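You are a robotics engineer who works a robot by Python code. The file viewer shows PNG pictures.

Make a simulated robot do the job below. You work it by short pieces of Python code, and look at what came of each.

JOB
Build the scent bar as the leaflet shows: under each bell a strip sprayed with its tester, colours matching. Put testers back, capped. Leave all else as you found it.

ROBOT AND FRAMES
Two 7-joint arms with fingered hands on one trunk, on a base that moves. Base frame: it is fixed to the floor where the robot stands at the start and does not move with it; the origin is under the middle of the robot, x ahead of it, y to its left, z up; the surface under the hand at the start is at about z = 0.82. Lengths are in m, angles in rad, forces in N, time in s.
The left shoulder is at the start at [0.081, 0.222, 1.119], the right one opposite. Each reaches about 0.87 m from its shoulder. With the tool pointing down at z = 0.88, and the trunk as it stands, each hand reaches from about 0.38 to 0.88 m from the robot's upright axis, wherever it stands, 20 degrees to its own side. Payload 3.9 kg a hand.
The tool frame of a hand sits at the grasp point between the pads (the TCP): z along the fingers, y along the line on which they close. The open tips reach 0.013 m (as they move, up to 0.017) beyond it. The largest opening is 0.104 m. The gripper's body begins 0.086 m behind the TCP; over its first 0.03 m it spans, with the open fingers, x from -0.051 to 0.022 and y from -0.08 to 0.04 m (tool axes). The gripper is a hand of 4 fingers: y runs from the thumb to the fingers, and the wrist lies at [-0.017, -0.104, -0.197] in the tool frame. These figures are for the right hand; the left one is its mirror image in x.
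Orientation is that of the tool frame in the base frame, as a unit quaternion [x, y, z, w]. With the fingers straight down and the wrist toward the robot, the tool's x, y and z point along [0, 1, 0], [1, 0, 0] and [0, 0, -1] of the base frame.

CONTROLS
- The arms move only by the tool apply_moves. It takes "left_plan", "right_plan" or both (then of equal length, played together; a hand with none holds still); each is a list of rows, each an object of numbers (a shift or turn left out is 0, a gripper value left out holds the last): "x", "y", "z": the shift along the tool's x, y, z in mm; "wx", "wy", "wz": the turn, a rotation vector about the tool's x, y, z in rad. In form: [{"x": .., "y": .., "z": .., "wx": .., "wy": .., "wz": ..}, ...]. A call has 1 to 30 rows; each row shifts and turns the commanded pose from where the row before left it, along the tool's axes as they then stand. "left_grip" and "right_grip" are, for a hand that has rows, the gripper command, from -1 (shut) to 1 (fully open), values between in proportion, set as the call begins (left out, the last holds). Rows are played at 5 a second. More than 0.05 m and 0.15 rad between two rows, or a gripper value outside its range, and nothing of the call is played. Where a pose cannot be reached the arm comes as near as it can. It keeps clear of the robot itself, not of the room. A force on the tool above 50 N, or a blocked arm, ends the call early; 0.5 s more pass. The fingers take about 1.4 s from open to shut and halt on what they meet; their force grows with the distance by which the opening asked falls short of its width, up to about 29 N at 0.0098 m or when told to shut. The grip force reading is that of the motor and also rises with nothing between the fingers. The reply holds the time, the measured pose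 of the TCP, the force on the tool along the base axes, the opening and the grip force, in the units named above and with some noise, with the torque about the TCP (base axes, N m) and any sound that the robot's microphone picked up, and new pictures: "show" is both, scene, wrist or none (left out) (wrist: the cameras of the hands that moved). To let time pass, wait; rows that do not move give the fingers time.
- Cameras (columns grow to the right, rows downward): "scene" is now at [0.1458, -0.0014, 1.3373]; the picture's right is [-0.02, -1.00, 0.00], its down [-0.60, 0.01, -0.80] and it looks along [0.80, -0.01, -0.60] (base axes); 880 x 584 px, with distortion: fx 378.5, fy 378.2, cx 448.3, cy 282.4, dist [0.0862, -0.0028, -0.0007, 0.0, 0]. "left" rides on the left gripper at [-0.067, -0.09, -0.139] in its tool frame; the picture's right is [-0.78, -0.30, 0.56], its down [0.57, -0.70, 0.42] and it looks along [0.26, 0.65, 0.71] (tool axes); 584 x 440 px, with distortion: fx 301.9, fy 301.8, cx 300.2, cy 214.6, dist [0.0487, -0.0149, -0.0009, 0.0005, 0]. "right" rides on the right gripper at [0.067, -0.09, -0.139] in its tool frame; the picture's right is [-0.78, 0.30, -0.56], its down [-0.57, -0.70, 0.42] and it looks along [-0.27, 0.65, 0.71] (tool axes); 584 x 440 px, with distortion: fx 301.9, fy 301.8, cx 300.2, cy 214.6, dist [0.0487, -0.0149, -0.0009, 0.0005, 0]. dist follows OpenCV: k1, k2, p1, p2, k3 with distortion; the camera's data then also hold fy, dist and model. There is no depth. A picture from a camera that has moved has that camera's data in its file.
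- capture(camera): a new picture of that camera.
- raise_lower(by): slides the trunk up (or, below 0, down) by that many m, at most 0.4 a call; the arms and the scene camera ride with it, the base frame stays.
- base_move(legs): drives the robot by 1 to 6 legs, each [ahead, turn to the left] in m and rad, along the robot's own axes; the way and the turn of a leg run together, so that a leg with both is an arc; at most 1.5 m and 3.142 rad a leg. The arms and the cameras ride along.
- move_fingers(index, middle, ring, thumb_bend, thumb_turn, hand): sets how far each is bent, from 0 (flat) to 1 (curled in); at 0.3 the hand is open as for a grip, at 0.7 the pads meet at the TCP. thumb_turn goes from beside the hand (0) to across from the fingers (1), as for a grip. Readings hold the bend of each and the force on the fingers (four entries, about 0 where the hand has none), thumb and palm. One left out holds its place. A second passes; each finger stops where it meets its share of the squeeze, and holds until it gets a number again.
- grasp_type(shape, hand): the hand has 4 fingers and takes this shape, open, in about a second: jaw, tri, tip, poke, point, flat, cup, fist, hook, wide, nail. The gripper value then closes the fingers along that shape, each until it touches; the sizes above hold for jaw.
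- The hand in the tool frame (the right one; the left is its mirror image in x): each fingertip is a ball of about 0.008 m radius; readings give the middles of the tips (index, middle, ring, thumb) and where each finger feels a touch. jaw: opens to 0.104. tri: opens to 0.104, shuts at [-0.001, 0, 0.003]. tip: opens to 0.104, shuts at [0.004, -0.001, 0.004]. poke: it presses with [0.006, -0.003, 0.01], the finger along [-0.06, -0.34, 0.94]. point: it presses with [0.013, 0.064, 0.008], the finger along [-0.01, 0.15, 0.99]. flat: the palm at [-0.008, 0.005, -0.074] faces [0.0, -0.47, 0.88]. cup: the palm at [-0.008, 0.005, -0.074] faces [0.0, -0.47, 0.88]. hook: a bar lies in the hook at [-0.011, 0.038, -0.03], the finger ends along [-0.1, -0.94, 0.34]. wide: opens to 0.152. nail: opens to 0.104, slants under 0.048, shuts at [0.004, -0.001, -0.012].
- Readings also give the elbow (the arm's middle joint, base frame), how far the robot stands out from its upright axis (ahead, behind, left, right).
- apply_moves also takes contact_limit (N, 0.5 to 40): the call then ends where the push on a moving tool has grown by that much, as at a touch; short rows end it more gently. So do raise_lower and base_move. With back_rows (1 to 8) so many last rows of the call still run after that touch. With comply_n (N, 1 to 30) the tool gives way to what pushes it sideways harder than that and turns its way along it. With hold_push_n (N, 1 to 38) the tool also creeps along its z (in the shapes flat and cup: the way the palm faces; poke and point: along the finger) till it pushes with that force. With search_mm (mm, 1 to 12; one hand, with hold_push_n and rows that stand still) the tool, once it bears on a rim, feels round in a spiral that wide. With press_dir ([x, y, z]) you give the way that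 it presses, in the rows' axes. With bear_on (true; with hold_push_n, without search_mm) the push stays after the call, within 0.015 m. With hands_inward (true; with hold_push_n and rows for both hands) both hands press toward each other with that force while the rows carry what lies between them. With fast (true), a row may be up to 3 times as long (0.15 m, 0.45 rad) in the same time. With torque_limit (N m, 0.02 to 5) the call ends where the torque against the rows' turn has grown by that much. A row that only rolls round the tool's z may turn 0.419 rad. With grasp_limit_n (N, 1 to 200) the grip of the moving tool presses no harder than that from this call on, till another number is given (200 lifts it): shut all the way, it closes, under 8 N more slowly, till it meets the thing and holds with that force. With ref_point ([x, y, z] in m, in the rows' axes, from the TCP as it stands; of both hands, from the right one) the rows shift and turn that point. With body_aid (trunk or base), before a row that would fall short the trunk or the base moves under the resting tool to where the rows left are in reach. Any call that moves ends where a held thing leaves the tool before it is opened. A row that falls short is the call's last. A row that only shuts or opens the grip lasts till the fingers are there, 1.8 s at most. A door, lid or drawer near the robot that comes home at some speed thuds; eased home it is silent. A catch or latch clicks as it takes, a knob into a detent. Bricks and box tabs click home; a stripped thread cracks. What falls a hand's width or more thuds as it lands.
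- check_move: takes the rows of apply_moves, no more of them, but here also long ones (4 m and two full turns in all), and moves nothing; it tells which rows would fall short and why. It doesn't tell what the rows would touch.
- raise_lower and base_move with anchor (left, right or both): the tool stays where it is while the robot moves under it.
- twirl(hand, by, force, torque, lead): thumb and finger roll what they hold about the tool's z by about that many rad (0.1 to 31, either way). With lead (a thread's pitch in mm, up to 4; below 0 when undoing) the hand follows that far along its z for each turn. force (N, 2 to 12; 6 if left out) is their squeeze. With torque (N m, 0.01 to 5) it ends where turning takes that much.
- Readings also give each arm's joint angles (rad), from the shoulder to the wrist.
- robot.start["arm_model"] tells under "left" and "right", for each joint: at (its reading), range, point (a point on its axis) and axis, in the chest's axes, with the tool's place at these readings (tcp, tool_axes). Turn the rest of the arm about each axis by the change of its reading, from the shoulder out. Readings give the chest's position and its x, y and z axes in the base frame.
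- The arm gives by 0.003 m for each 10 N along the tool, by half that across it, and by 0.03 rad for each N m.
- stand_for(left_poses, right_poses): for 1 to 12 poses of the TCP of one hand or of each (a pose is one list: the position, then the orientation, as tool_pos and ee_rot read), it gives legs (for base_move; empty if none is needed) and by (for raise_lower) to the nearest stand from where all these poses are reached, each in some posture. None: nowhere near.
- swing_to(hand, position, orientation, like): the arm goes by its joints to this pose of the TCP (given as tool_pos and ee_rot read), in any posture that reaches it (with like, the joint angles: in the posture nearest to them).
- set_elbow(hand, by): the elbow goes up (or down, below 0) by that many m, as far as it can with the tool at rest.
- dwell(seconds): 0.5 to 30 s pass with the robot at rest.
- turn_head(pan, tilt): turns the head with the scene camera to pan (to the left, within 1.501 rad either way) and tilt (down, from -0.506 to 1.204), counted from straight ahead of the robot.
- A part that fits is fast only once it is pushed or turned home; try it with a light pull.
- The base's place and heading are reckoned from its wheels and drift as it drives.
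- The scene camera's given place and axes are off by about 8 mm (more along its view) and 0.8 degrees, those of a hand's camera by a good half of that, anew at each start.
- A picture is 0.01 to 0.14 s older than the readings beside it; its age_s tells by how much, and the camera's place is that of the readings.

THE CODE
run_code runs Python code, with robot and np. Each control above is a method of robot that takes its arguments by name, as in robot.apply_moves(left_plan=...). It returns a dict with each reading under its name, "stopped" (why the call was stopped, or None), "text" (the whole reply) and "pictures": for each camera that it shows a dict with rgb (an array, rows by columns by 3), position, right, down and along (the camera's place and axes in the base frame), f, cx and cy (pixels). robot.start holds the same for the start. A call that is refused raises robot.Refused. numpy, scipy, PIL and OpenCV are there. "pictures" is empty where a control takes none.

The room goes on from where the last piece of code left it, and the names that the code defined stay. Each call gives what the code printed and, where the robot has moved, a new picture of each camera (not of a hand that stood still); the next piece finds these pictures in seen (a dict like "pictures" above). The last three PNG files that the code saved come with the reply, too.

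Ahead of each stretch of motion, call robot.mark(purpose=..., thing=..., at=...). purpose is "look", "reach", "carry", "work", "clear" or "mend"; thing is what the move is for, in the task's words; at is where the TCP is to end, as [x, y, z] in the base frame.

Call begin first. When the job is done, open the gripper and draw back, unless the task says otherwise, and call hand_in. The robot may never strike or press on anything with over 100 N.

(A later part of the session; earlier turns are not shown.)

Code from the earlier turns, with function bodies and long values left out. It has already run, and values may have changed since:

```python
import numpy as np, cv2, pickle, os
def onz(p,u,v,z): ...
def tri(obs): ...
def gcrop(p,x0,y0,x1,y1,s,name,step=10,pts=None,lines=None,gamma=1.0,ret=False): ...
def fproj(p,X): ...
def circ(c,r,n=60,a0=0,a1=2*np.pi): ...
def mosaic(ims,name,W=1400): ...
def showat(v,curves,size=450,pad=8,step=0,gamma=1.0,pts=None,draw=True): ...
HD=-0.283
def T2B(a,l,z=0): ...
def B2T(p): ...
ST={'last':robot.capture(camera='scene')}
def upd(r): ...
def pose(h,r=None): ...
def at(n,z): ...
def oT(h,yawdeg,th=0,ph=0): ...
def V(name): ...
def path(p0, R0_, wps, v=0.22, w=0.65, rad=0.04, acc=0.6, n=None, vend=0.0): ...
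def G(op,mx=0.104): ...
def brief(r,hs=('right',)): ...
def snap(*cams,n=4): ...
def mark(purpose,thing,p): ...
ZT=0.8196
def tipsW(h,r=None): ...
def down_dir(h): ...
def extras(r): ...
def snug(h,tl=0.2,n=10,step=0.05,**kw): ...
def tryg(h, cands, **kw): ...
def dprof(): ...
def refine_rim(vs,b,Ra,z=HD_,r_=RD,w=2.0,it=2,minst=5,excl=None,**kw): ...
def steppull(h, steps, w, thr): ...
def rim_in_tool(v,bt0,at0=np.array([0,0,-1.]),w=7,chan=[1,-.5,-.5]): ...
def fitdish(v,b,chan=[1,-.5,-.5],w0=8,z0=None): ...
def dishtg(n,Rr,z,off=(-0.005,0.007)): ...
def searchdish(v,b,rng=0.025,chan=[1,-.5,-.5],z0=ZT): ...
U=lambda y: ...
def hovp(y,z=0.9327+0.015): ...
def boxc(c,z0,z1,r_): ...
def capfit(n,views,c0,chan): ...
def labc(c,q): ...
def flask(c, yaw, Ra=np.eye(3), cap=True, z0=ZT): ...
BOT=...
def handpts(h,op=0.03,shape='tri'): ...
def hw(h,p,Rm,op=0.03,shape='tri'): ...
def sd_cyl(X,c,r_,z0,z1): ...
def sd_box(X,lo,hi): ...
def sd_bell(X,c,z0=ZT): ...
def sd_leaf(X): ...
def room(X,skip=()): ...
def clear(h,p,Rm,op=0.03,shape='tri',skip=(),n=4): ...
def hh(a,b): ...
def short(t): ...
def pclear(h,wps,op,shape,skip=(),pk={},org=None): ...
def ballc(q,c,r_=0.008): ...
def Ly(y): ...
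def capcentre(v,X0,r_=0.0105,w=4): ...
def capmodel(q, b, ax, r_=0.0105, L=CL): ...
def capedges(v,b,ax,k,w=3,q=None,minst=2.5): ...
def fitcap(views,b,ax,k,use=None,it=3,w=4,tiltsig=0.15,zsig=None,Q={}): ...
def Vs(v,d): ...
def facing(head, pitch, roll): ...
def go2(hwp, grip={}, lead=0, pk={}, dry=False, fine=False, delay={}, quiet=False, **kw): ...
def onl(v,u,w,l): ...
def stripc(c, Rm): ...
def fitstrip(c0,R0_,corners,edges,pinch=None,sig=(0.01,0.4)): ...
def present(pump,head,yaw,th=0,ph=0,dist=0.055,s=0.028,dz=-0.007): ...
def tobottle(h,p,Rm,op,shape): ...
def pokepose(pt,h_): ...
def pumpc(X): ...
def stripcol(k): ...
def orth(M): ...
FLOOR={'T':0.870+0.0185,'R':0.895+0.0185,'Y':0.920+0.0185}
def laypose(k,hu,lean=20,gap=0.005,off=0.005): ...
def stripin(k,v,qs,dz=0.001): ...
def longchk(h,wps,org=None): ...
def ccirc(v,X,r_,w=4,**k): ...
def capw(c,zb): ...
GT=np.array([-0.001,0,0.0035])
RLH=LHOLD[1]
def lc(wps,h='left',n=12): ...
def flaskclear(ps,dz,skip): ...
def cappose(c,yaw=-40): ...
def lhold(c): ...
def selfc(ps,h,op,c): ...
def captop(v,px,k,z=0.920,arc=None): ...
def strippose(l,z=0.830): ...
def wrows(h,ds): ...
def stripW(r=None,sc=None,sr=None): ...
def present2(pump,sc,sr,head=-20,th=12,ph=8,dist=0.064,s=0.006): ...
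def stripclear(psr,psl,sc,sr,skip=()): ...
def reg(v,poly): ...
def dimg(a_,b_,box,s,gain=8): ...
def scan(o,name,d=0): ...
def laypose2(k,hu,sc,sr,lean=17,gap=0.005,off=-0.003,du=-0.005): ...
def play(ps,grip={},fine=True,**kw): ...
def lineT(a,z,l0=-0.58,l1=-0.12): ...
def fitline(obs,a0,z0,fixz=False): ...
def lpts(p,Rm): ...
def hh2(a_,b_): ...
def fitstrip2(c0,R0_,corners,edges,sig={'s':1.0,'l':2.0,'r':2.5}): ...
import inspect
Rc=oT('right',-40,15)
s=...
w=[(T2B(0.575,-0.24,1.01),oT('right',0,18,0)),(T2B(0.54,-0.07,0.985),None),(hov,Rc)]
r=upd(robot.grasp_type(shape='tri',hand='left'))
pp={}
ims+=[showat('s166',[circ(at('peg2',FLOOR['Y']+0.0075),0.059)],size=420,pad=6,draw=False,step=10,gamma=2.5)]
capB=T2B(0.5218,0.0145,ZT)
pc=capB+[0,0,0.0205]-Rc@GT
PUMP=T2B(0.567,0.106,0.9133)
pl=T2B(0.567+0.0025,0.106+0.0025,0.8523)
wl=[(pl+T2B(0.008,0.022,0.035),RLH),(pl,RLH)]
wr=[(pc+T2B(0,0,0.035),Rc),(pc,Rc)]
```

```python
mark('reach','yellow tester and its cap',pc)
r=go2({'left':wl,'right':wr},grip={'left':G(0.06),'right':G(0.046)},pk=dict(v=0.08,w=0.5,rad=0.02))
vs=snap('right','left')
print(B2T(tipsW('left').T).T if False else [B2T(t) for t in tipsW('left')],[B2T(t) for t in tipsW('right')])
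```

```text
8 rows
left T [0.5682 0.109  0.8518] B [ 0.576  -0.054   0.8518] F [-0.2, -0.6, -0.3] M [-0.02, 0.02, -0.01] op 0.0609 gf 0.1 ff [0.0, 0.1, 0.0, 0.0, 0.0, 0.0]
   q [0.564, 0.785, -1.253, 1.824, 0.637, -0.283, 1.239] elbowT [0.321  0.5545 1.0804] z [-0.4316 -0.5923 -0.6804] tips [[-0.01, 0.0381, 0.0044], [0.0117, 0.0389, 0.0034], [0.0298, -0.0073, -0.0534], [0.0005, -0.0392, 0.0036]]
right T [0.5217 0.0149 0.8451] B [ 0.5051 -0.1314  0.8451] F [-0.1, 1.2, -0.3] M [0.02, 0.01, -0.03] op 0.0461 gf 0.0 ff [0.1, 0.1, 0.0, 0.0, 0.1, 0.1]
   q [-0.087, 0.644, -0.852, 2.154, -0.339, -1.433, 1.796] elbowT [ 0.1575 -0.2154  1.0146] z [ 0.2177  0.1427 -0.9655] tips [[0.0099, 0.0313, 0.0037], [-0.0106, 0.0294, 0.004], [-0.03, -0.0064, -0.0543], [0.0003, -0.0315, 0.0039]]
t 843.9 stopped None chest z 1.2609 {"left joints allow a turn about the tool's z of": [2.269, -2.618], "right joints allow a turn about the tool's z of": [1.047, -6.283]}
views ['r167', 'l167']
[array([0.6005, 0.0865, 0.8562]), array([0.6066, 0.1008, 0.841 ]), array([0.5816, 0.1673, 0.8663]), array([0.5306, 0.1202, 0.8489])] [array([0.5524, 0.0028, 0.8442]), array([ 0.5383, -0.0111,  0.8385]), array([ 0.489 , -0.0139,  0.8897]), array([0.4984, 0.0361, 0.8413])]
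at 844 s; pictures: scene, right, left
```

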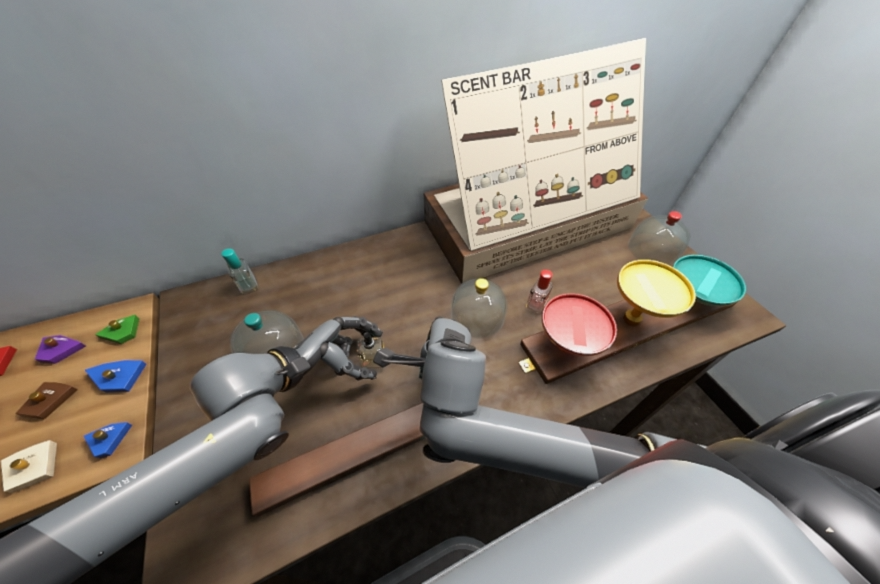

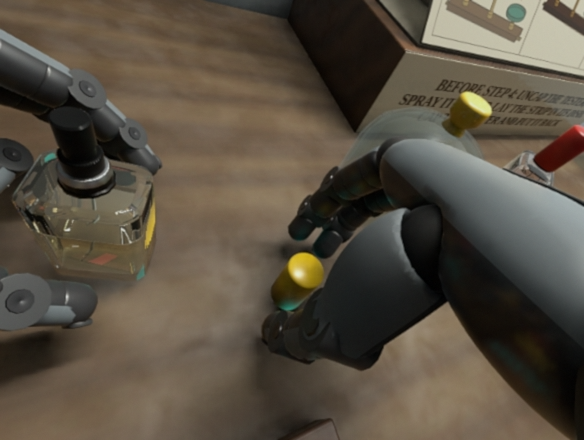

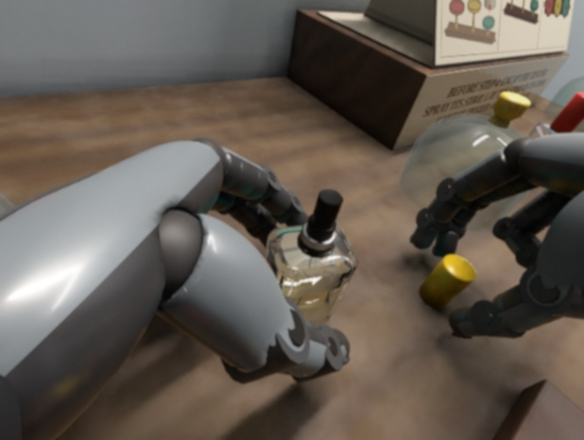

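```python
q=captop('r167',(305,268),'Y',z=0.8566); print('cap r',B2T(q[:3]),'grasp pt',B2T(pose('right')[0]+pose('right')[1]@GT))
q=captop('l167',(459,267),'Y',z=0.8566); print('cap l',B2T(q[:3]))
r=upd(robot.apply_moves(left_plan=[{'x':0.0}],right_plan=[{'x':0.0}],left_grip=-1,right_grip=-1,grasp_limit_n=22)); brief(r,['left','right'])
vs=snap('right','left')
```

```text
cap r [0.5179 0.0147 0.8566] grasp pt [0.5217 0.0148 0.8415]
cap l [0.5203 0.0141 0.8566]
left T [0.5681 0.1092 0.852 ] B [ 0.576  -0.0538  0.852 ] F [0.9, -0.2, -0.4] M [0.0, 0.0, 0.02] op 0.0225 gf 22.2 ff [11.5, 9.8, 0.0, 0.0, 21.4, 0.1]
   q [0.562, 0.785, -1.253, 1.824, 0.635, -0.284, 1.239] elbowT [0.321  0.5545 1.0804] z [-0.4316 -0.5923 -0.6804] tips [[-0.0079, 0.0188, 0.0042], [0.0111, 0.0192, 0.0033], [0.0293, -0.0068, -0.0584], [0.0008, -0.0227, 0.0028]]
right T [0.5216 0.0147 0.8451] B [ 0.505  -0.1315  0.8451] F [-0.9, -0.2, 1.9] M [0.01, -0.04, 0.0] op 0.0093 gf 15.2 ff [9.5, 7.2, 0.0, 0.0, 16.3, 0.0]
   q [-0.087, 0.644, -0.852, 2.154, -0.339, -1.433, 1.796] elbowT [ 0.1575 -0.2154  1.0146] z [ 0.2177  0.1427 -0.9655] tips [[0.0082, 0.0112, 0.0053], [-0.0105, 0.012, 0.0042], [-0.03, -0.0074, -0.0571], [-0.001, -0.0183, 0.0027]]
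t 846.0 stopped None chest z 1.2609 {'left_mean force': [0.14, 0.04, 0.03], 'left_touch': [[-0.008, 0.0142, 0.0037], [0.0115, 0.0145, 0.0044], None, [0.0003, -0.0182, 0.0033]], 'right_mean force': [0.04, -0.02, 0.48], 'right_touch': [[0.0054, 0.007, 0.0038], [-0.0082, 0.0067, 0.0062], None, [-0.0003, -0.0122, 0.0029]], "left joints allow a turn about the tool's z of": [2.269, -2.618], "right joints allow a turn about the tool's z of": [1.047, -6.283]}
views ['r168', 'l168']
at 846 s; pictures: scene, right, left
```

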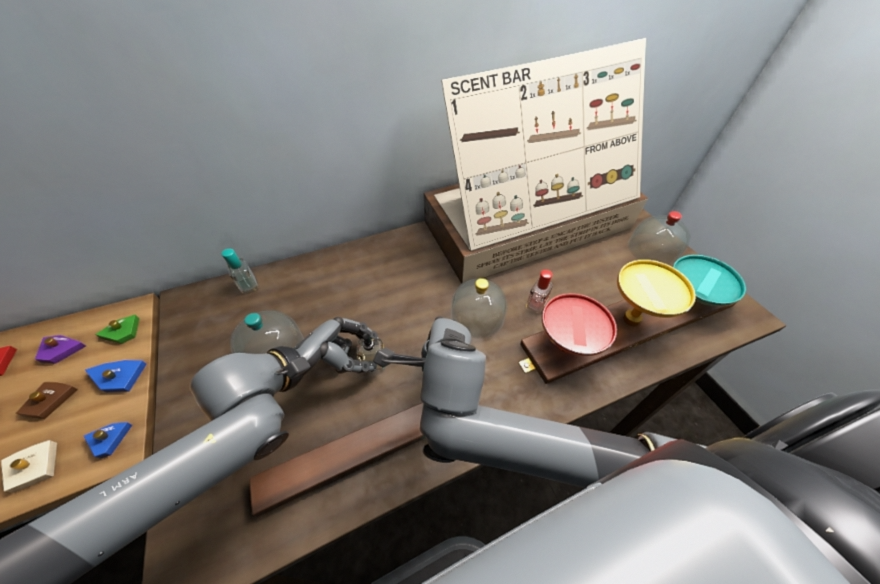

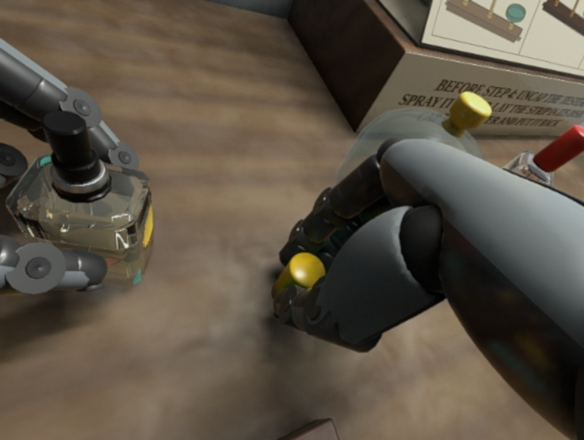

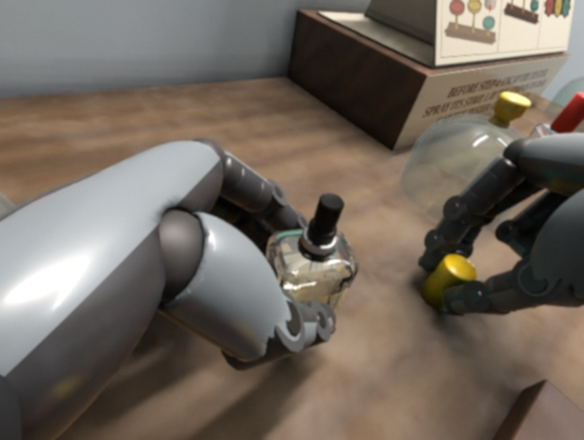

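```python
M={}
for v,pxp,pxc in (('r168',(65,124),(305,268)),('l168',(331,202),(459,268))):
    X=onz(V(v),*pxp,0.9133); qp=ccirc(v,X,0.0055,w=3); qc=captop(v,pxc,'Y',z=0.8566)
    M[v]=(qp[:3],qc[:3]); print(v,'pump',B2T(qp[:3]),qp[3],'cap',B2T(qc[:3]),qc[3],'rel',B2T(qp[:3]-qc[:3]))
ims=[]
for v in M:
    ims.append(showat(v,[circ(M[v][0],0.0055)]+flask(M[v][0][:2],HD+np.radians(-20),cap=False),size=450,pad=10,gamma=0.7))
    ims.append(showat(v,capw(M[v][1],ZT),size=400,pad=12,gamma=0.7))
mosaic(ims,'m.png',1000)
print('tri pump',B2T(tri([(V('r168'),*fproj(V('r168'),M['r168'][0][None])[0]),(V('l168'),*fproj(V('l168'),M['l168'][0][None])[0])])[0]) if False else '')
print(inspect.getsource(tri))
```

```text
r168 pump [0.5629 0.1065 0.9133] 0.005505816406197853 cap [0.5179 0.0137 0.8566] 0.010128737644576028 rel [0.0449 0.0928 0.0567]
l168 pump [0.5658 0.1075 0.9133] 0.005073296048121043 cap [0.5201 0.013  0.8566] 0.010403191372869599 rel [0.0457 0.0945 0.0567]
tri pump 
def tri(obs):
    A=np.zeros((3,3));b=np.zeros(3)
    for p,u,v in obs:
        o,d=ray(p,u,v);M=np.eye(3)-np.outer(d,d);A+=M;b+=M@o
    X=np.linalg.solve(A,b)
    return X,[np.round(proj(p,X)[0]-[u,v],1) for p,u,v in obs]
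at 846 s; pictures: m.png
```

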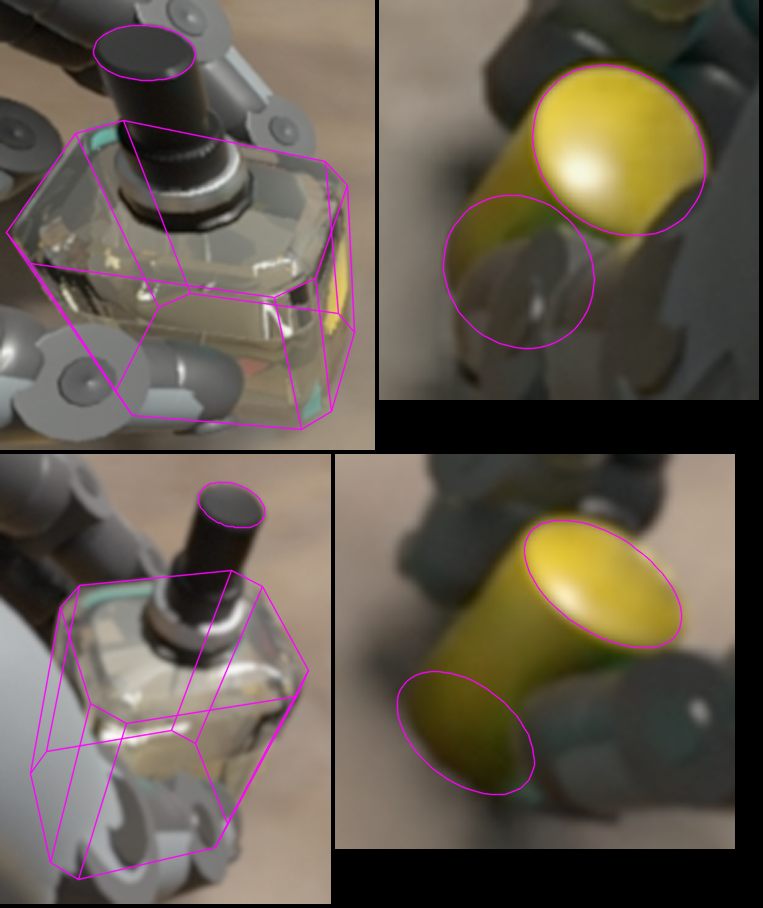

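```python
p0,R0=pose('right'); GRIPZ=p0[2]-ZT
rel=T2B(0.0453,0.0928,0)
pt=p0+rel; pt[2]=0.9213+GRIPZ
w=[(p0+T2B(0,0.005,0.06),R0),(p0+T2B(0.02,0.04,0.112),R0),(pt,R0)]
pf=pt.copy(); pf[2]=0.883+GRIPZ
mark('carry','cap of the yellow tester',pf)
r=go2({'right':w},fine=True,pk=dict(v=0.11,w=0.5,rad=0.025))
print('target',B2T(pt),'err',B2T(pose('right')[0]-pt))
vs=snap('right','left')
zb=pose('right')[0][2]-GRIPZ
ims=[]
for v,o in zip(vs,M):
    c=M[o][1]+(pose('right')[0]-p0)
    ims.append(showat(v,capw(c,zb)+[circ(M[o][0],0.0055)]+[circ(np.r_[M[o][0][:2],zb],0.0102)],size=600,pad=14,gamma=0.7))
mosaic(ims,'m.png',1300)
```

```text
10 rows
right T [0.5667 0.1072 0.9465] B [ 0.5741 -0.0553  0.9465] F [0.5, 0.1, 0.2] M [0.0, 0.02, 0.0] op 0.0088 gf 15.2 ff [9.6, 7.0, 0.0, 0.1, 15.6, 0.0]
   q [0.258, 0.367, -0.902, 2.121, -0.258, -1.82, 1.705] elbowT [ 0.2611 -0.1378  0.9938] z [ 0.2158  0.1421 -0.966 ] tips [[0.0082, 0.0112, 0.0053], [-0.0105, 0.012, 0.0042], [-0.03, -0.0051, -0.0636], [-0.001, -0.0183, 0.0027]]
t 848.4 stopped None chest z 1.2606 {'left_touch': [[-0.0083, 0.014, 0.0039], [0.0116, 0.0136, 0.0039], None, [0.001, -0.0181, 0.003]], 'right_touch': [[0.0052, 0.0063, 0.0036], [-0.0097, 0.0072, 0.0051], None, [-0.0011, -0.0119, 0.0033]], "right joints allow a turn about the tool's z of": [0.349, -1.92]}
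target [0.5669 0.1075 0.9468] err [-0.0002 -0.0003 -0.0003]
views ['r169', 'l169']
at 848 s; pictures: scene, right, m.png
```

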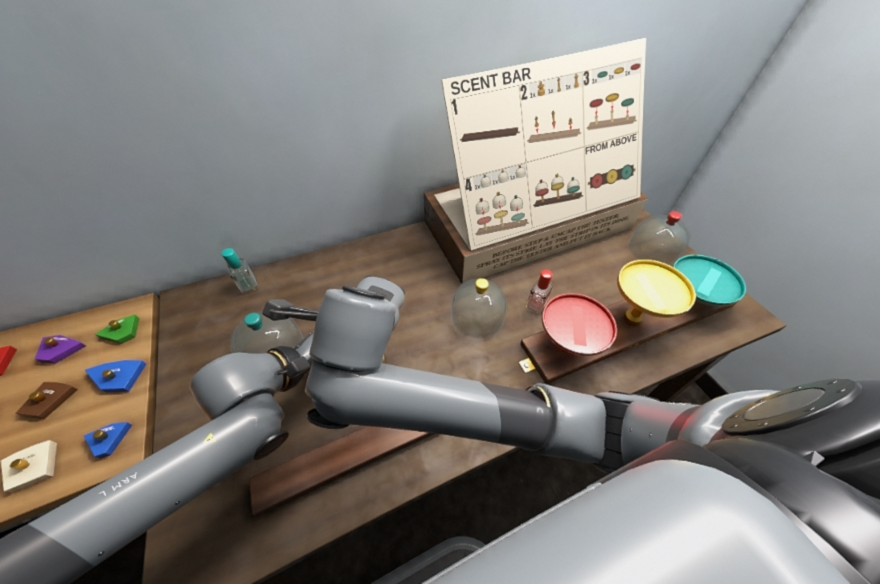

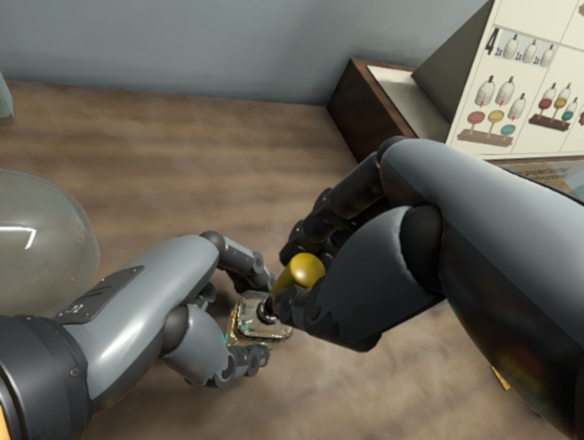

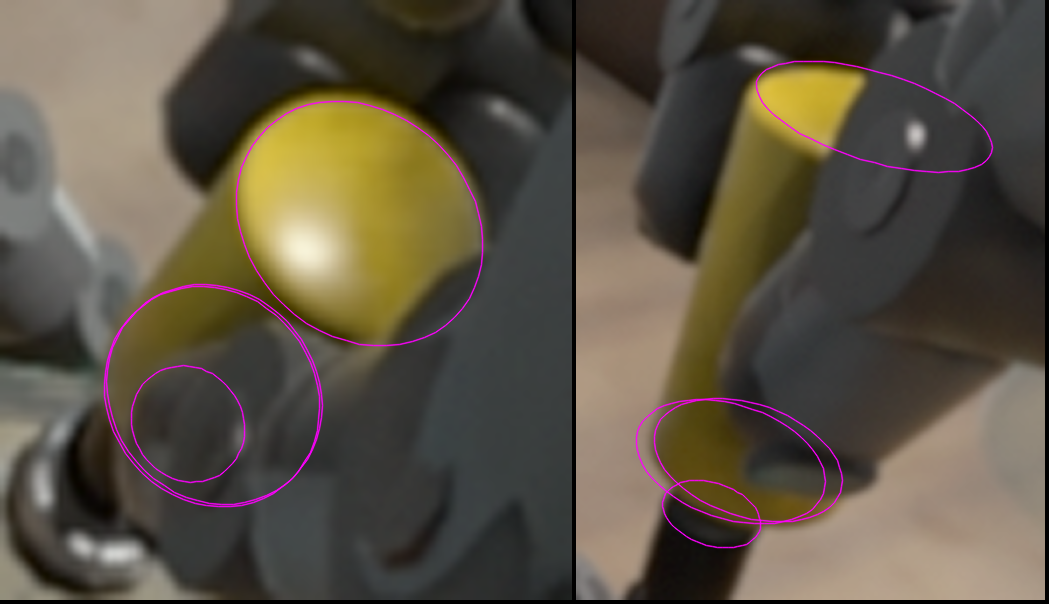

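```python
mark('work','cap of the yellow tester',pf)
st=[T2B(0.0002,0.0004,-0.003),T2B(0,0.0002,-0.004)]+[T2B(0,0,-0.005)]*4+[T2B(0,0,-0.003)]*3
r=upd(robot.apply_moves(right_plan=wrows('right',st),contact_limit=6)); brief(r,['right','left']); extras(r)
print('cap bottom',pose('right')[0][2]-GRIPZ)
```

```text
right T [0.5672 0.1076 0.9115] B [ 0.5747 -0.0551  0.9115] F [0.8, -0.8, 0.3] M [-0.02, -0.03, -0.03] op 0.0086 gf 15.5 ff [9.7, 7.1, 0.1, 0.1, 15.7, 0.0]
   q [0.216, 0.379, -0.927, 2.054, -0.286, -1.723, 1.745] elbowT [ 0.2474 -0.1444  0.9926] z [ 0.2177  0.1427 -0.9655] tips [[0.0082, 0.0112, 0.0053], [-0.0112, 0.0108, 0.0045], [-0.0306, -0.0035, -0.0645], [0.0006, -0.0173, 0.0035]]
left T [0.5683 0.1091 0.8519] B [ 0.5762 -0.0539  0.8519] F [0.2, -0.2, 0.2] M [-0.01, -0.07, 0.01] op 0.022 gf 22.3 ff [12.4, 9.9, 0.0, 0.0, 22.3, 0.1]
   q [0.562, 0.785, -1.253, 1.824, 0.635, -0.284, 1.239] elbowT [0.3218 0.5555 1.0845] z [-0.4316 -0.5923 -0.6804] tips [[-0.0079, 0.0188, 0.0042], [0.0111, 0.0192, 0.0033], [0.0298, -0.0047, -0.0636], [-0.0005, -0.0221, 0.0034]]
t 850.5 stopped None chest z 1.2606 {'left_touch': [[-0.0083, 0.0139, 0.0037], [0.011, 0.0142, 0.0043], None, [0.0003, -0.0185, 0.0028]], 'right_touch': [[0.005, 0.0076, 0.0044], [-0.0082, 0.0069, 0.0055], None, [-0.0002, -0.0118, 0.0031]], "right joints allow a turn about the tool's z of": [0.524, -2.094]}
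[]
cap bottom 0.886
at 850 s; pictures: scene, right
```

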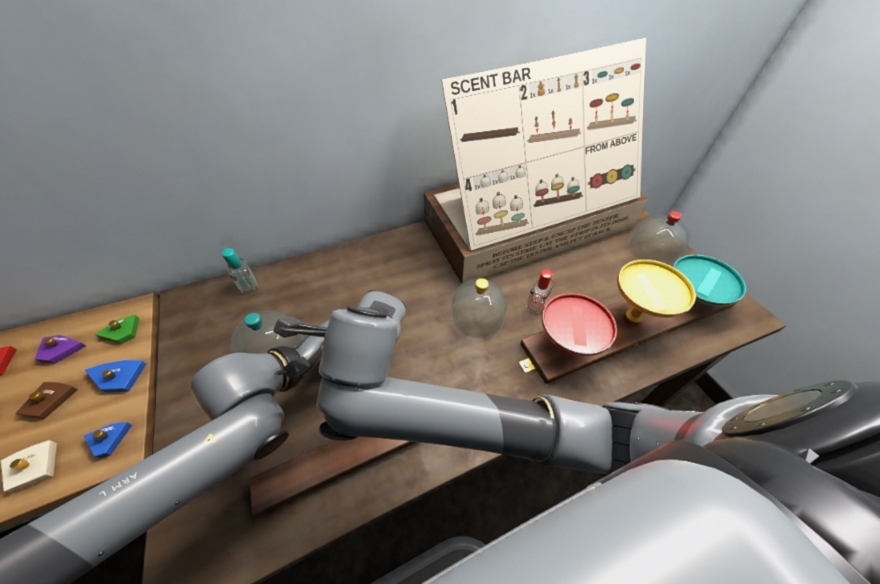

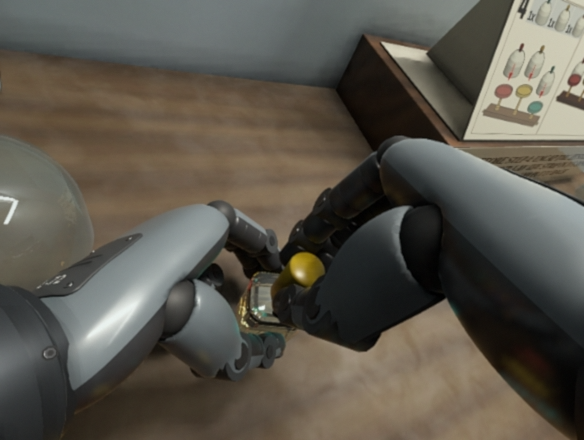

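```python
r=upd(robot.apply_moves(right_plan=[{'x':0.0}]*7,hold_push_n=14,press_dir=down_dir('right'))); brief(r,['right','left']); extras(r)
print('cap bottom',pose('right')[0][2]-GRIPZ)
vs=snap('left')
ims=[showat(vs[0],flask(M['l168'][0][:2],HD+np.radians(-20),cap=True),size=600,pad=14,gamma=0.7),showat(vs[0],flask(M['l168'][0][:2],HD+np.radians(-20),cap=True),size=600,pad=14,gamma=0.7,draw=False)]
mosaic(ims,'m.png',1300)
```

```text
right T [0.5686 0.1083 0.9085] B [ 0.5762 -0.0548  0.9085] F [0.1, 1.2, 14.4] M [-0.07, -0.03, 0.0] op 0.0081 gf 21.9 ff [14.1, 11.9, 0.1, 0.0, 25.6, 0.1]
   q [0.209, 0.382, -0.93, 2.047, -0.297, -1.707, 1.754] elbowT [ 0.2453 -0.1437  0.9922] z [ 0.2276  0.1437 -0.9631] tips [[0.0078, 0.0099, 0.0053], [-0.0104, 0.0105, 0.003], [-0.0306, -0.0035, -0.0645], [0.0006, -0.0173, 0.0035]]
left T [0.5678 0.1092 0.8519] B [ 0.5757 -0.0537  0.8519] F [1.7, -0.6, -0.1] M [-0.03, -0.05, 0.0] op 0.022 gf 21.9 ff [12.6, 10.7, 0.0, 0.1, 21.7, 0.0]
   q [0.56, 0.784, -1.251, 1.822, 0.634, -0.283, 1.239] elbowT [0.3218 0.5555 1.0845] z [-0.4283 -0.5947 -0.6804] tips [[-0.0079, 0.0188, 0.0042], [0.0111, 0.0192, 0.0033], [0.0298, -0.0047, -0.0636], [-0.0005, -0.0221, 0.0034]]
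t 852.0 stopped None chest z 1.2599 {'left_mean force': [1.47, -0.31, -0.01], 'left_touch': [[-0.008, 0.0142, 0.0043], [0.011, 0.014, 0.004], None, [-0.0001, -0.0178, 0.0032]], 'right_mean force': [-0.35, 0.27, 10.8], 'right_touch': [[0.0056, 0.0064, 0.0042], [-0.0062, 0.0084, 0.0081], None, [-0.0006, -0.0116, 0.0029]], "right joints allow a turn about the tool's z of": [0.698, -5.411], 'heard': 'snap'}
['heard: snap']
cap bottom 0.883
views ['l170']
at 852 s; pictures: scene, m.png
```

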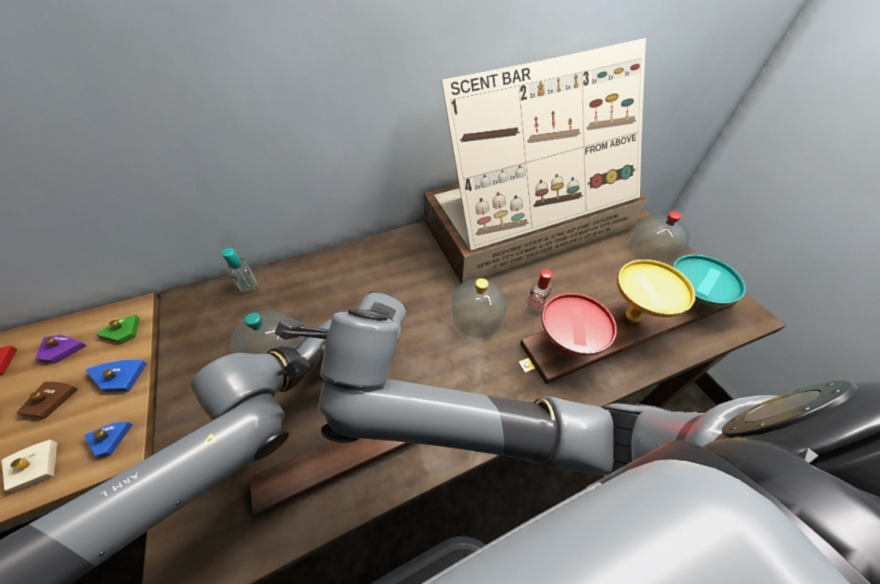

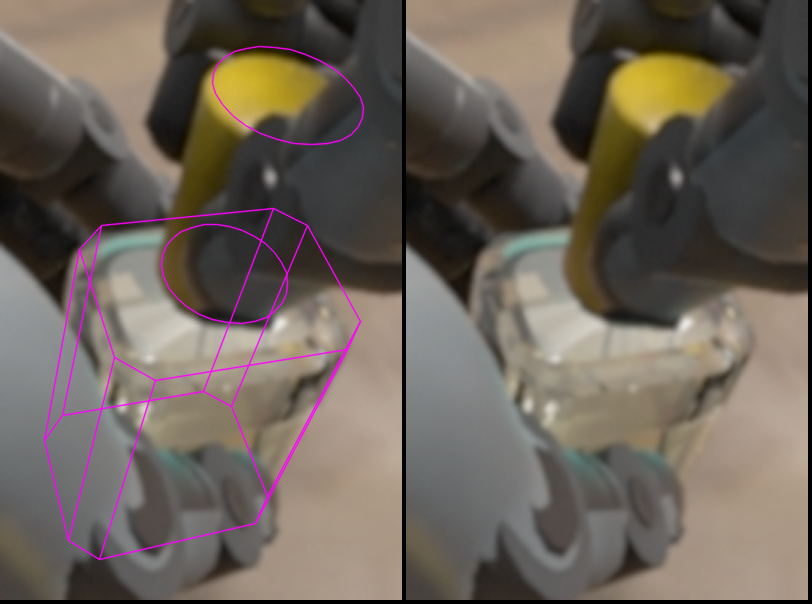

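```python
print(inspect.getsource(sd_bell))
ims=[gcrop(V('r167'),435,80,505,150,7,None,10,ret=True,gamma=0.8),gcrop(V('l167'),480,80,545,145,7,None,10,ret=True,gamma=0.8),gcrop(V('l167'),390,80,560,240,3,None,0,ret=True,gamma=0.8),gcrop(V('s166'),440,270,520,345,6,None,10,ret=True,gamma=0.8),gcrop(V('s167'),222,300,312,370,5,None,10,ret=True,gamma=0.8)]
mosaic(ims,'m.png',1500)
s=ST['last']; print(s['chest position'],B2T(np.array(s['chest position'])),s['chest axes'],s['robot x, y, heading'])
```

```text
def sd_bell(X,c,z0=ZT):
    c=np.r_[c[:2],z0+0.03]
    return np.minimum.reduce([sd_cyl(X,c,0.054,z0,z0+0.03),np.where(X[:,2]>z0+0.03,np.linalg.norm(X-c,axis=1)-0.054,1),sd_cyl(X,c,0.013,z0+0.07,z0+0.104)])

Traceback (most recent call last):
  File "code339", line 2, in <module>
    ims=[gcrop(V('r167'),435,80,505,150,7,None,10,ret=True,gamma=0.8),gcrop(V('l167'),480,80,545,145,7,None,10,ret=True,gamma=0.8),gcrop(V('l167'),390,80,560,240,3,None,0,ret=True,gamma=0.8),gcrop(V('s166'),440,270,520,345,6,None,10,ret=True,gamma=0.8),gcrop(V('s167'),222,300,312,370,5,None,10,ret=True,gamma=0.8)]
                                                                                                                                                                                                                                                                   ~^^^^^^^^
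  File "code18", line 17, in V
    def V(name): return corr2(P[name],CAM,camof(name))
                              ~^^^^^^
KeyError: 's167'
at 852 s; pictures: none, as the robot has not moved
```

```python
ims=[gcrop(V('r167'),435,80,505,150,7,None,10,ret=True,gamma=0.8),gcrop(V('l167'),480,80,545,145,7,None,10,ret=True,gamma=0.8),gcrop(V('l167'),390,80,560,240,3,None,0,ret=True,gamma=0.8),gcrop(V('s166'),440,270,520,345,6,None,10,ret=True,gamma=0.8),gcrop(V('r165'),140,155,240,250,5,None,10,ret=True,gamma=0.8)]
mosaic(ims,'m.png',1500)
s=ST['last']; print(s['chest position'],B2T(np.array(s['chest position'])),s['chest axes'],s['robot x, y, heading'])
```

```text
[0.1314, 0.1296, 1.2599] [0.09   0.1611 1.2599] [[0.9623, -0.272, 0.0009], [0.272, 0.9623, -0.0003], [-0.0008, 0.0006, 1.0]] [0.131, 0.1315, -0.278]
at 852 s; pictures: m.png
```

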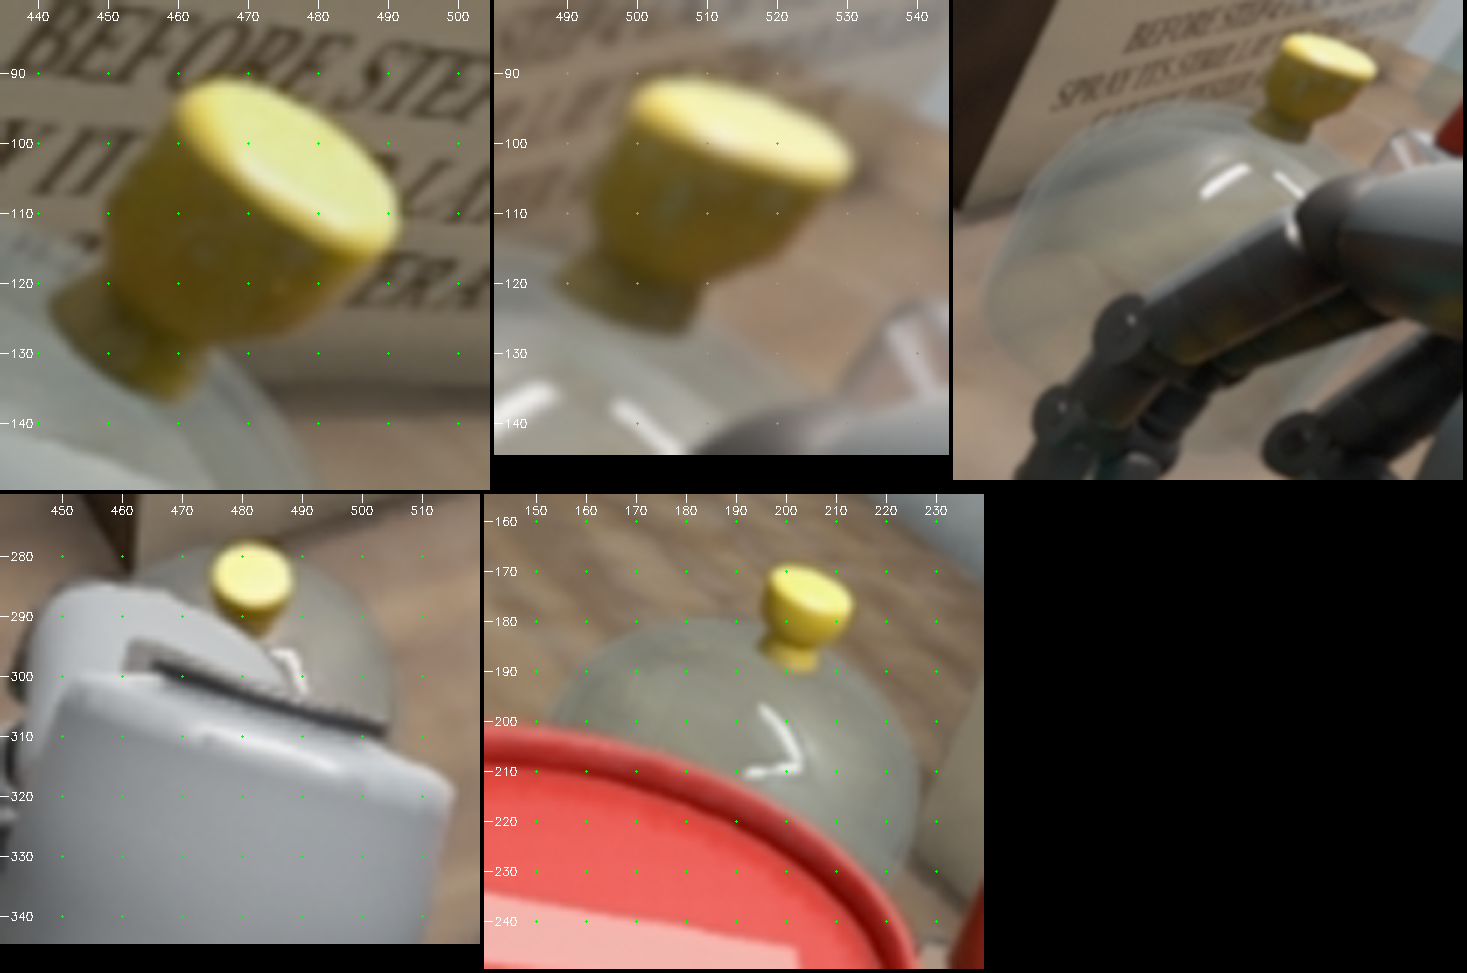

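```python
X,e=tri([(V('r167'),475.7,103.3),(V('l167'),515.2,98.3),(V('s166'),481.7,283.2),(V('r165'),204.8,174.3)]); print(B2T(X),e)
for v,px in (('r167',(475.7,103.3)),('l167',(515.2,98.3)),('s166',(481.7,283.2)),('r165',(204.8,174.3))):
    print(v,B2T(onz(V(v),*px,0.923)),B2T(onz(V(v),*px,0.921)))
KN=[(0.1035,0.011),(0.102,0.012),(0.093,0.012),(0.087,0.0085),(0.083,0.006),(0.078,0.008)]
def knobw(c,z0=ZT,Ra=np.eye(3)): return [np.r_[c[:2],z0]+circ([0,0,z],r_)@Ra.T for z,r_ in KN]
ims=[]
for v,px in (('r167',(475.7,103.3)),('l167',(515.2,98.3)),('r165',(204.8,174.3))):
    c=onz(V(v),*px,0.923); ims.append(showat(v,knobw(c),size=480,pad=6,gamma=0.8))
mosaic(ims,'m.png',1500)
```

```text
[ 0.5848 -0.1177  0.9222] [array([ 0.3, -4.4]), array([-1. ,  2.9]), array([0.7, 0.6]), array([ 0.3, -0.5])]
r167 [ 0.5788 -0.1106  0.923 ] [ 0.5818 -0.1161  0.921 ]
l167 [ 0.5871 -0.1239  0.923 ] [ 0.5894 -0.1328  0.921 ]
s166 [ 0.5861 -0.1169  0.923 ] [ 0.5874 -0.1178  0.921 ]
r165 [ 0.5818 -0.1205  0.923 ] [ 0.5853 -0.1171  0.921 ]
at 852 s; pictures: m.png
```

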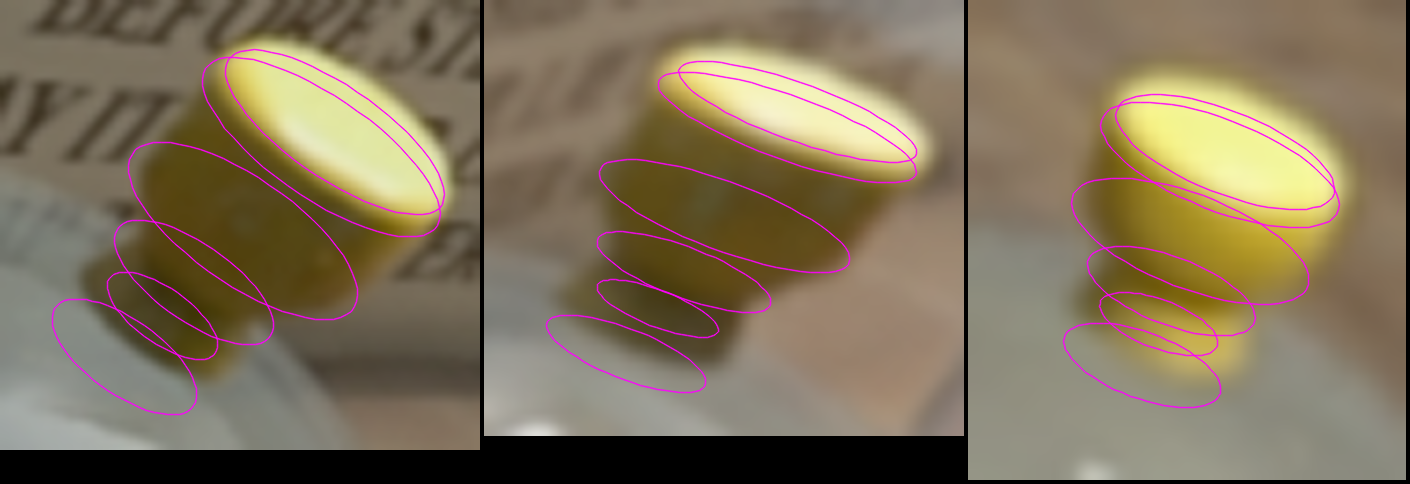

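```python
kT=at('bellT',0.92)
for yw in (-40,-20,0,20,40,60):
    for th in (0,15):
        w=[(kT+[0,0,0.07],oT('right',yw,th)),(kT,oT('right',yw,th))]
        print(yw,th,longchk('right',w)[:150])
```

```text
-40 0 every row is in reach
-40 15 right hand would fall short: row 20, 21 (row 20: joint 6, 7 at its end (1 is at the shoulder); short by 0.01 m and 0.052 rad; another posture of the a
-20 0 every row is in reach
-20 15 every row is in reach
0 0 every row is in reach
0 15 every row is in reach
20 0 every row is in reach
20 15 every row is in reach
40 0 every row is in reach
40 15 every row is in reach
60 0 every row is in reach
60 15 every row is in reach
at 852 s; pictures: scene
```

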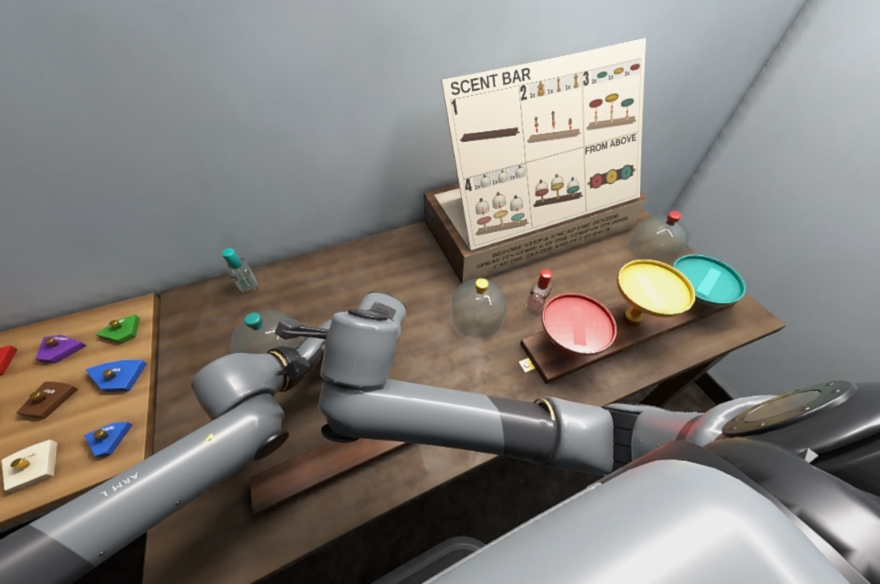

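```python
pL,RL=pose('left'); pR,RR=pose('right')
LREST=T2B(0.53,0.43,1.04)
wl=[(pL+T2B(0.007,0.022,0.018),RLH),(pL+T2B(0.012,0.06,0.055),RLH),(T2B(0.57,0.25,0.985),None),(LREST,oT('left',-35,30))]
print(longchk('left',wl),pclear('left',wl,0.06,'tri',skip=('botY',)))
psl=path(pL,RL,wl,n=60)
for dz in (0.004,0.012,0.022):
    for op in (0.04,0.056):
        print(dz,op,min(hh(('left',p,Rm,0.06,'tri'),('right',pR+[0,0,dz],RR,op,'tri'))[0] for p,Rm in psl))
for yw in (-20,0,20):
    print(yw,hh(('left',LREST,oT('left',-35,30),0.06,'tri'),('right',kT+[0,0,0.07],oT('right',yw,0),0.05,'tri')))
print(B2T(RLH[:,2]),B2T(RLH[:,1]),B2T(oT('left',-35,30)[:,2]),B2T(oT('left',-35,30)[:,1]))
```

```text
every row is in reach [('table', 16), ('bellT', 26), ('rack', 73), ('bellY', 146)]
0.004 0.04 7
0.004 0.056 7
0.012 0.04 13
0.012 0.056 13
0.022 0.04 20
0.022 0.056 20
-20 (24, 14, 58)
0 (40, 14, 58)
20 (66, 14, 64)
[-0.2494 -0.6887 -0.6808] [ 0.9402 -0.3407  0.0003] [-0.0277 -0.4191 -0.9075] [ 0.0427 -0.9075  0.4178]
at 852 s; pictures: scene
```

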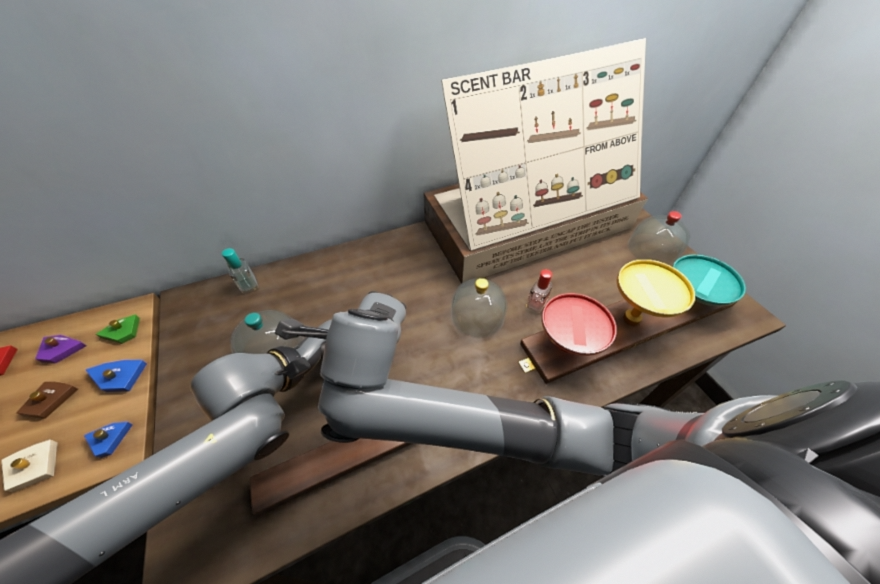

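```python
R0=np.array([[0,1,0],[1,0,0],[0,0,-1.]])
print(np.abs(oT('right',-40,15)-Rc).max())
for yw in (-40,-20,0,20,40,60):
    for th in (0,15):
        w=[(kT+[0,0,0.07],oT('right',yw,th)),(kT,oT('right',yw,th))]
        print(yw,th,longchk('right',w)[:150])
print(np.abs(oT('left',-20,47)-RLH).max())
```

```text
0.0
-40 0 every row is in reach
-40 15 every row is in reach
-20 0 every row is in reach
-20 15 every row is in reach
0 0 every row is in reach
0 15 every row is in reach
20 0 every row is in reach
20 15 every row is in reach
40 0 every row is in reach
40 15 every row is in reach
60 0 every row is in reach
60 15 every row is in reach
0.0016383227136762546
at 852 s; pictures: scene
```

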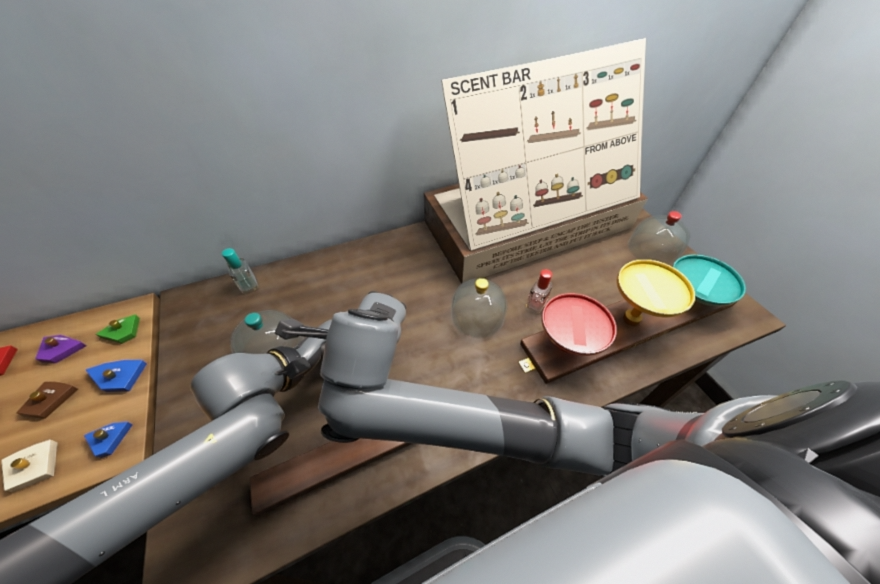

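```python
for LR,Ro in ((T2B(0.53,0.43,1.04),oT('left',-10,30)),(T2B(0.55,0.48,1.03),oT('left',0,25)),(T2B(0.52,0.50,1.03),oT('left',0,20))):
    wl=[(pL+T2B(0.007,0.022,0.018),RLH),(pL+T2B(0.012,0.06,0.055),RLH),(T2B(0.57,0.25,0.985),None),(LR,Ro)]
    print(longchk('left',wl),pclear('left',wl,0.06,'tri',skip=('botY',)))
    print([hh(('left',LR,Ro,0.06,'tri'),('right',kT+[0,0,0.07],oT('right',yw,0),0.05,'tri'))[0] for yw in (-20,0,20,40)])
```

```text
every row is in reach [('table', 15), ('bellT', 26), ('rack', 72), ('bellY', 146)]
[55, 74, 108, 146]
every row is in reach [('table', 15), ('bellT', 26), ('rack', 73), ('bellY', 146)]
[101, 128, 164, 179]
every row is in reach [('table', 16), ('bellT', 26), ('rack', 73), ('bellY', 146)]
[121, 142, 177, 212]
at 852 s; pictures: scene
```

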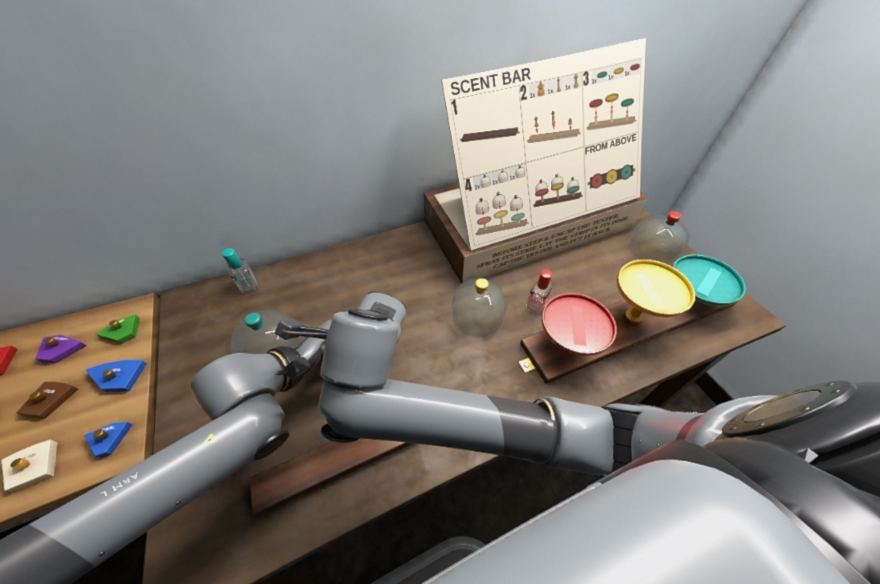

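```python
LREST=T2B(0.55,0.48,1.03); RREST=oT('left',0,25)
wl=[(pL+T2B(0.007,0.022,0.018),RLH),(pL+T2B(0.012,0.06,0.055),RLH),(T2B(0.57,0.25,0.985),None),(LREST,RREST)]
psl=[(pL,RL)]*4+path(pL,RL,wl,v=0.2,w=0.5,rad=0.02,acc=0.25)
pb=T2B(0.5673,0.1072,0.868); Rb_=oT('right',-20,15)
up=pR+[0,0,0.012]
psr=[(pR,RR)]*2+path(pR,RR,[(up,RR)],n=3)+[(up,RR)]*5
psr+=path(up,RR,[(pb+[0,0,0.03],Rb_),(pb,Rb_)],n=len(psl)-len(psr),v=0.06,w=0.5,rad=0.012)
print(len(psl),len(psr),[hh(('left',*a,0.06,'tri'),('right',*b,0.056,'tri'))[0] for a,b in zip(psl,psr)])
mark('reach','yellow tester',pb)
r=play({'left':psl,'right':psr},grip={'left':G(0.06),'right':G(0.056)})
vs=snap('right','scene')
```

```text
20 20 [11, 11, 13, 17, 19, 18, 13, 19, 37, 62, 83, 110, 141, 176, 208, 235, 255, 268, 277, 281]
left T [0.5516 0.4805 1.0305] B [0.6638 0.3074 1.0305] F [0.6, 0.5, -0.1] M [0.0, 0.01, 0.02] op 0.0597 gf 0.1 ff [0.1, 0.1, 0.1, 0.0, 0.0, 0.0]
   q [0.719, 2.103, -1.155, 2.4, 1.573, -0.23, 0.757] elbowT [0.1557 0.6438 1.3845] z [-0.122  -0.4025 -0.9072] tips [[-0.0102, 0.0368, 0.0042], [0.0099, 0.0384, 0.0042], [0.0297, -0.0062, -0.0538], [0.0001, -0.0387, 0.0033]]
right T [0.5646 0.1069 0.8604] B [ 0.572  -0.055   0.8604] F [-0.3, 0.0, -0.4] M [0.03, 0.0, -0.01] op 0.0556 gf 0.1 ff [0.1, 0.0, 0.0, 0.0, 0.0, 0.1]
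   q [0.164, 0.543, -0.935, 2.046, -0.159, -1.368, 1.546] elbowT [ 0.2308 -0.1863  1.0063] z [ 0.1368  0.2092 -0.9683] tips [[0.0101, 0.0356, 0.0041], [-0.011, 0.0363, 0.0045], [-0.0297, -0.0068, -0.0542], [0.0001, -0.0366, 0.003]]
t 858.7 stopped None chest z 1.2589 {"left joints allow a turn about the tool's z of": [0.0, 0.0], "right joints allow a turn about the tool's z of": [1.047, -5.585]}
[]
views ['r171', 's171']
at 859 s; pictures: scene, right, left
```

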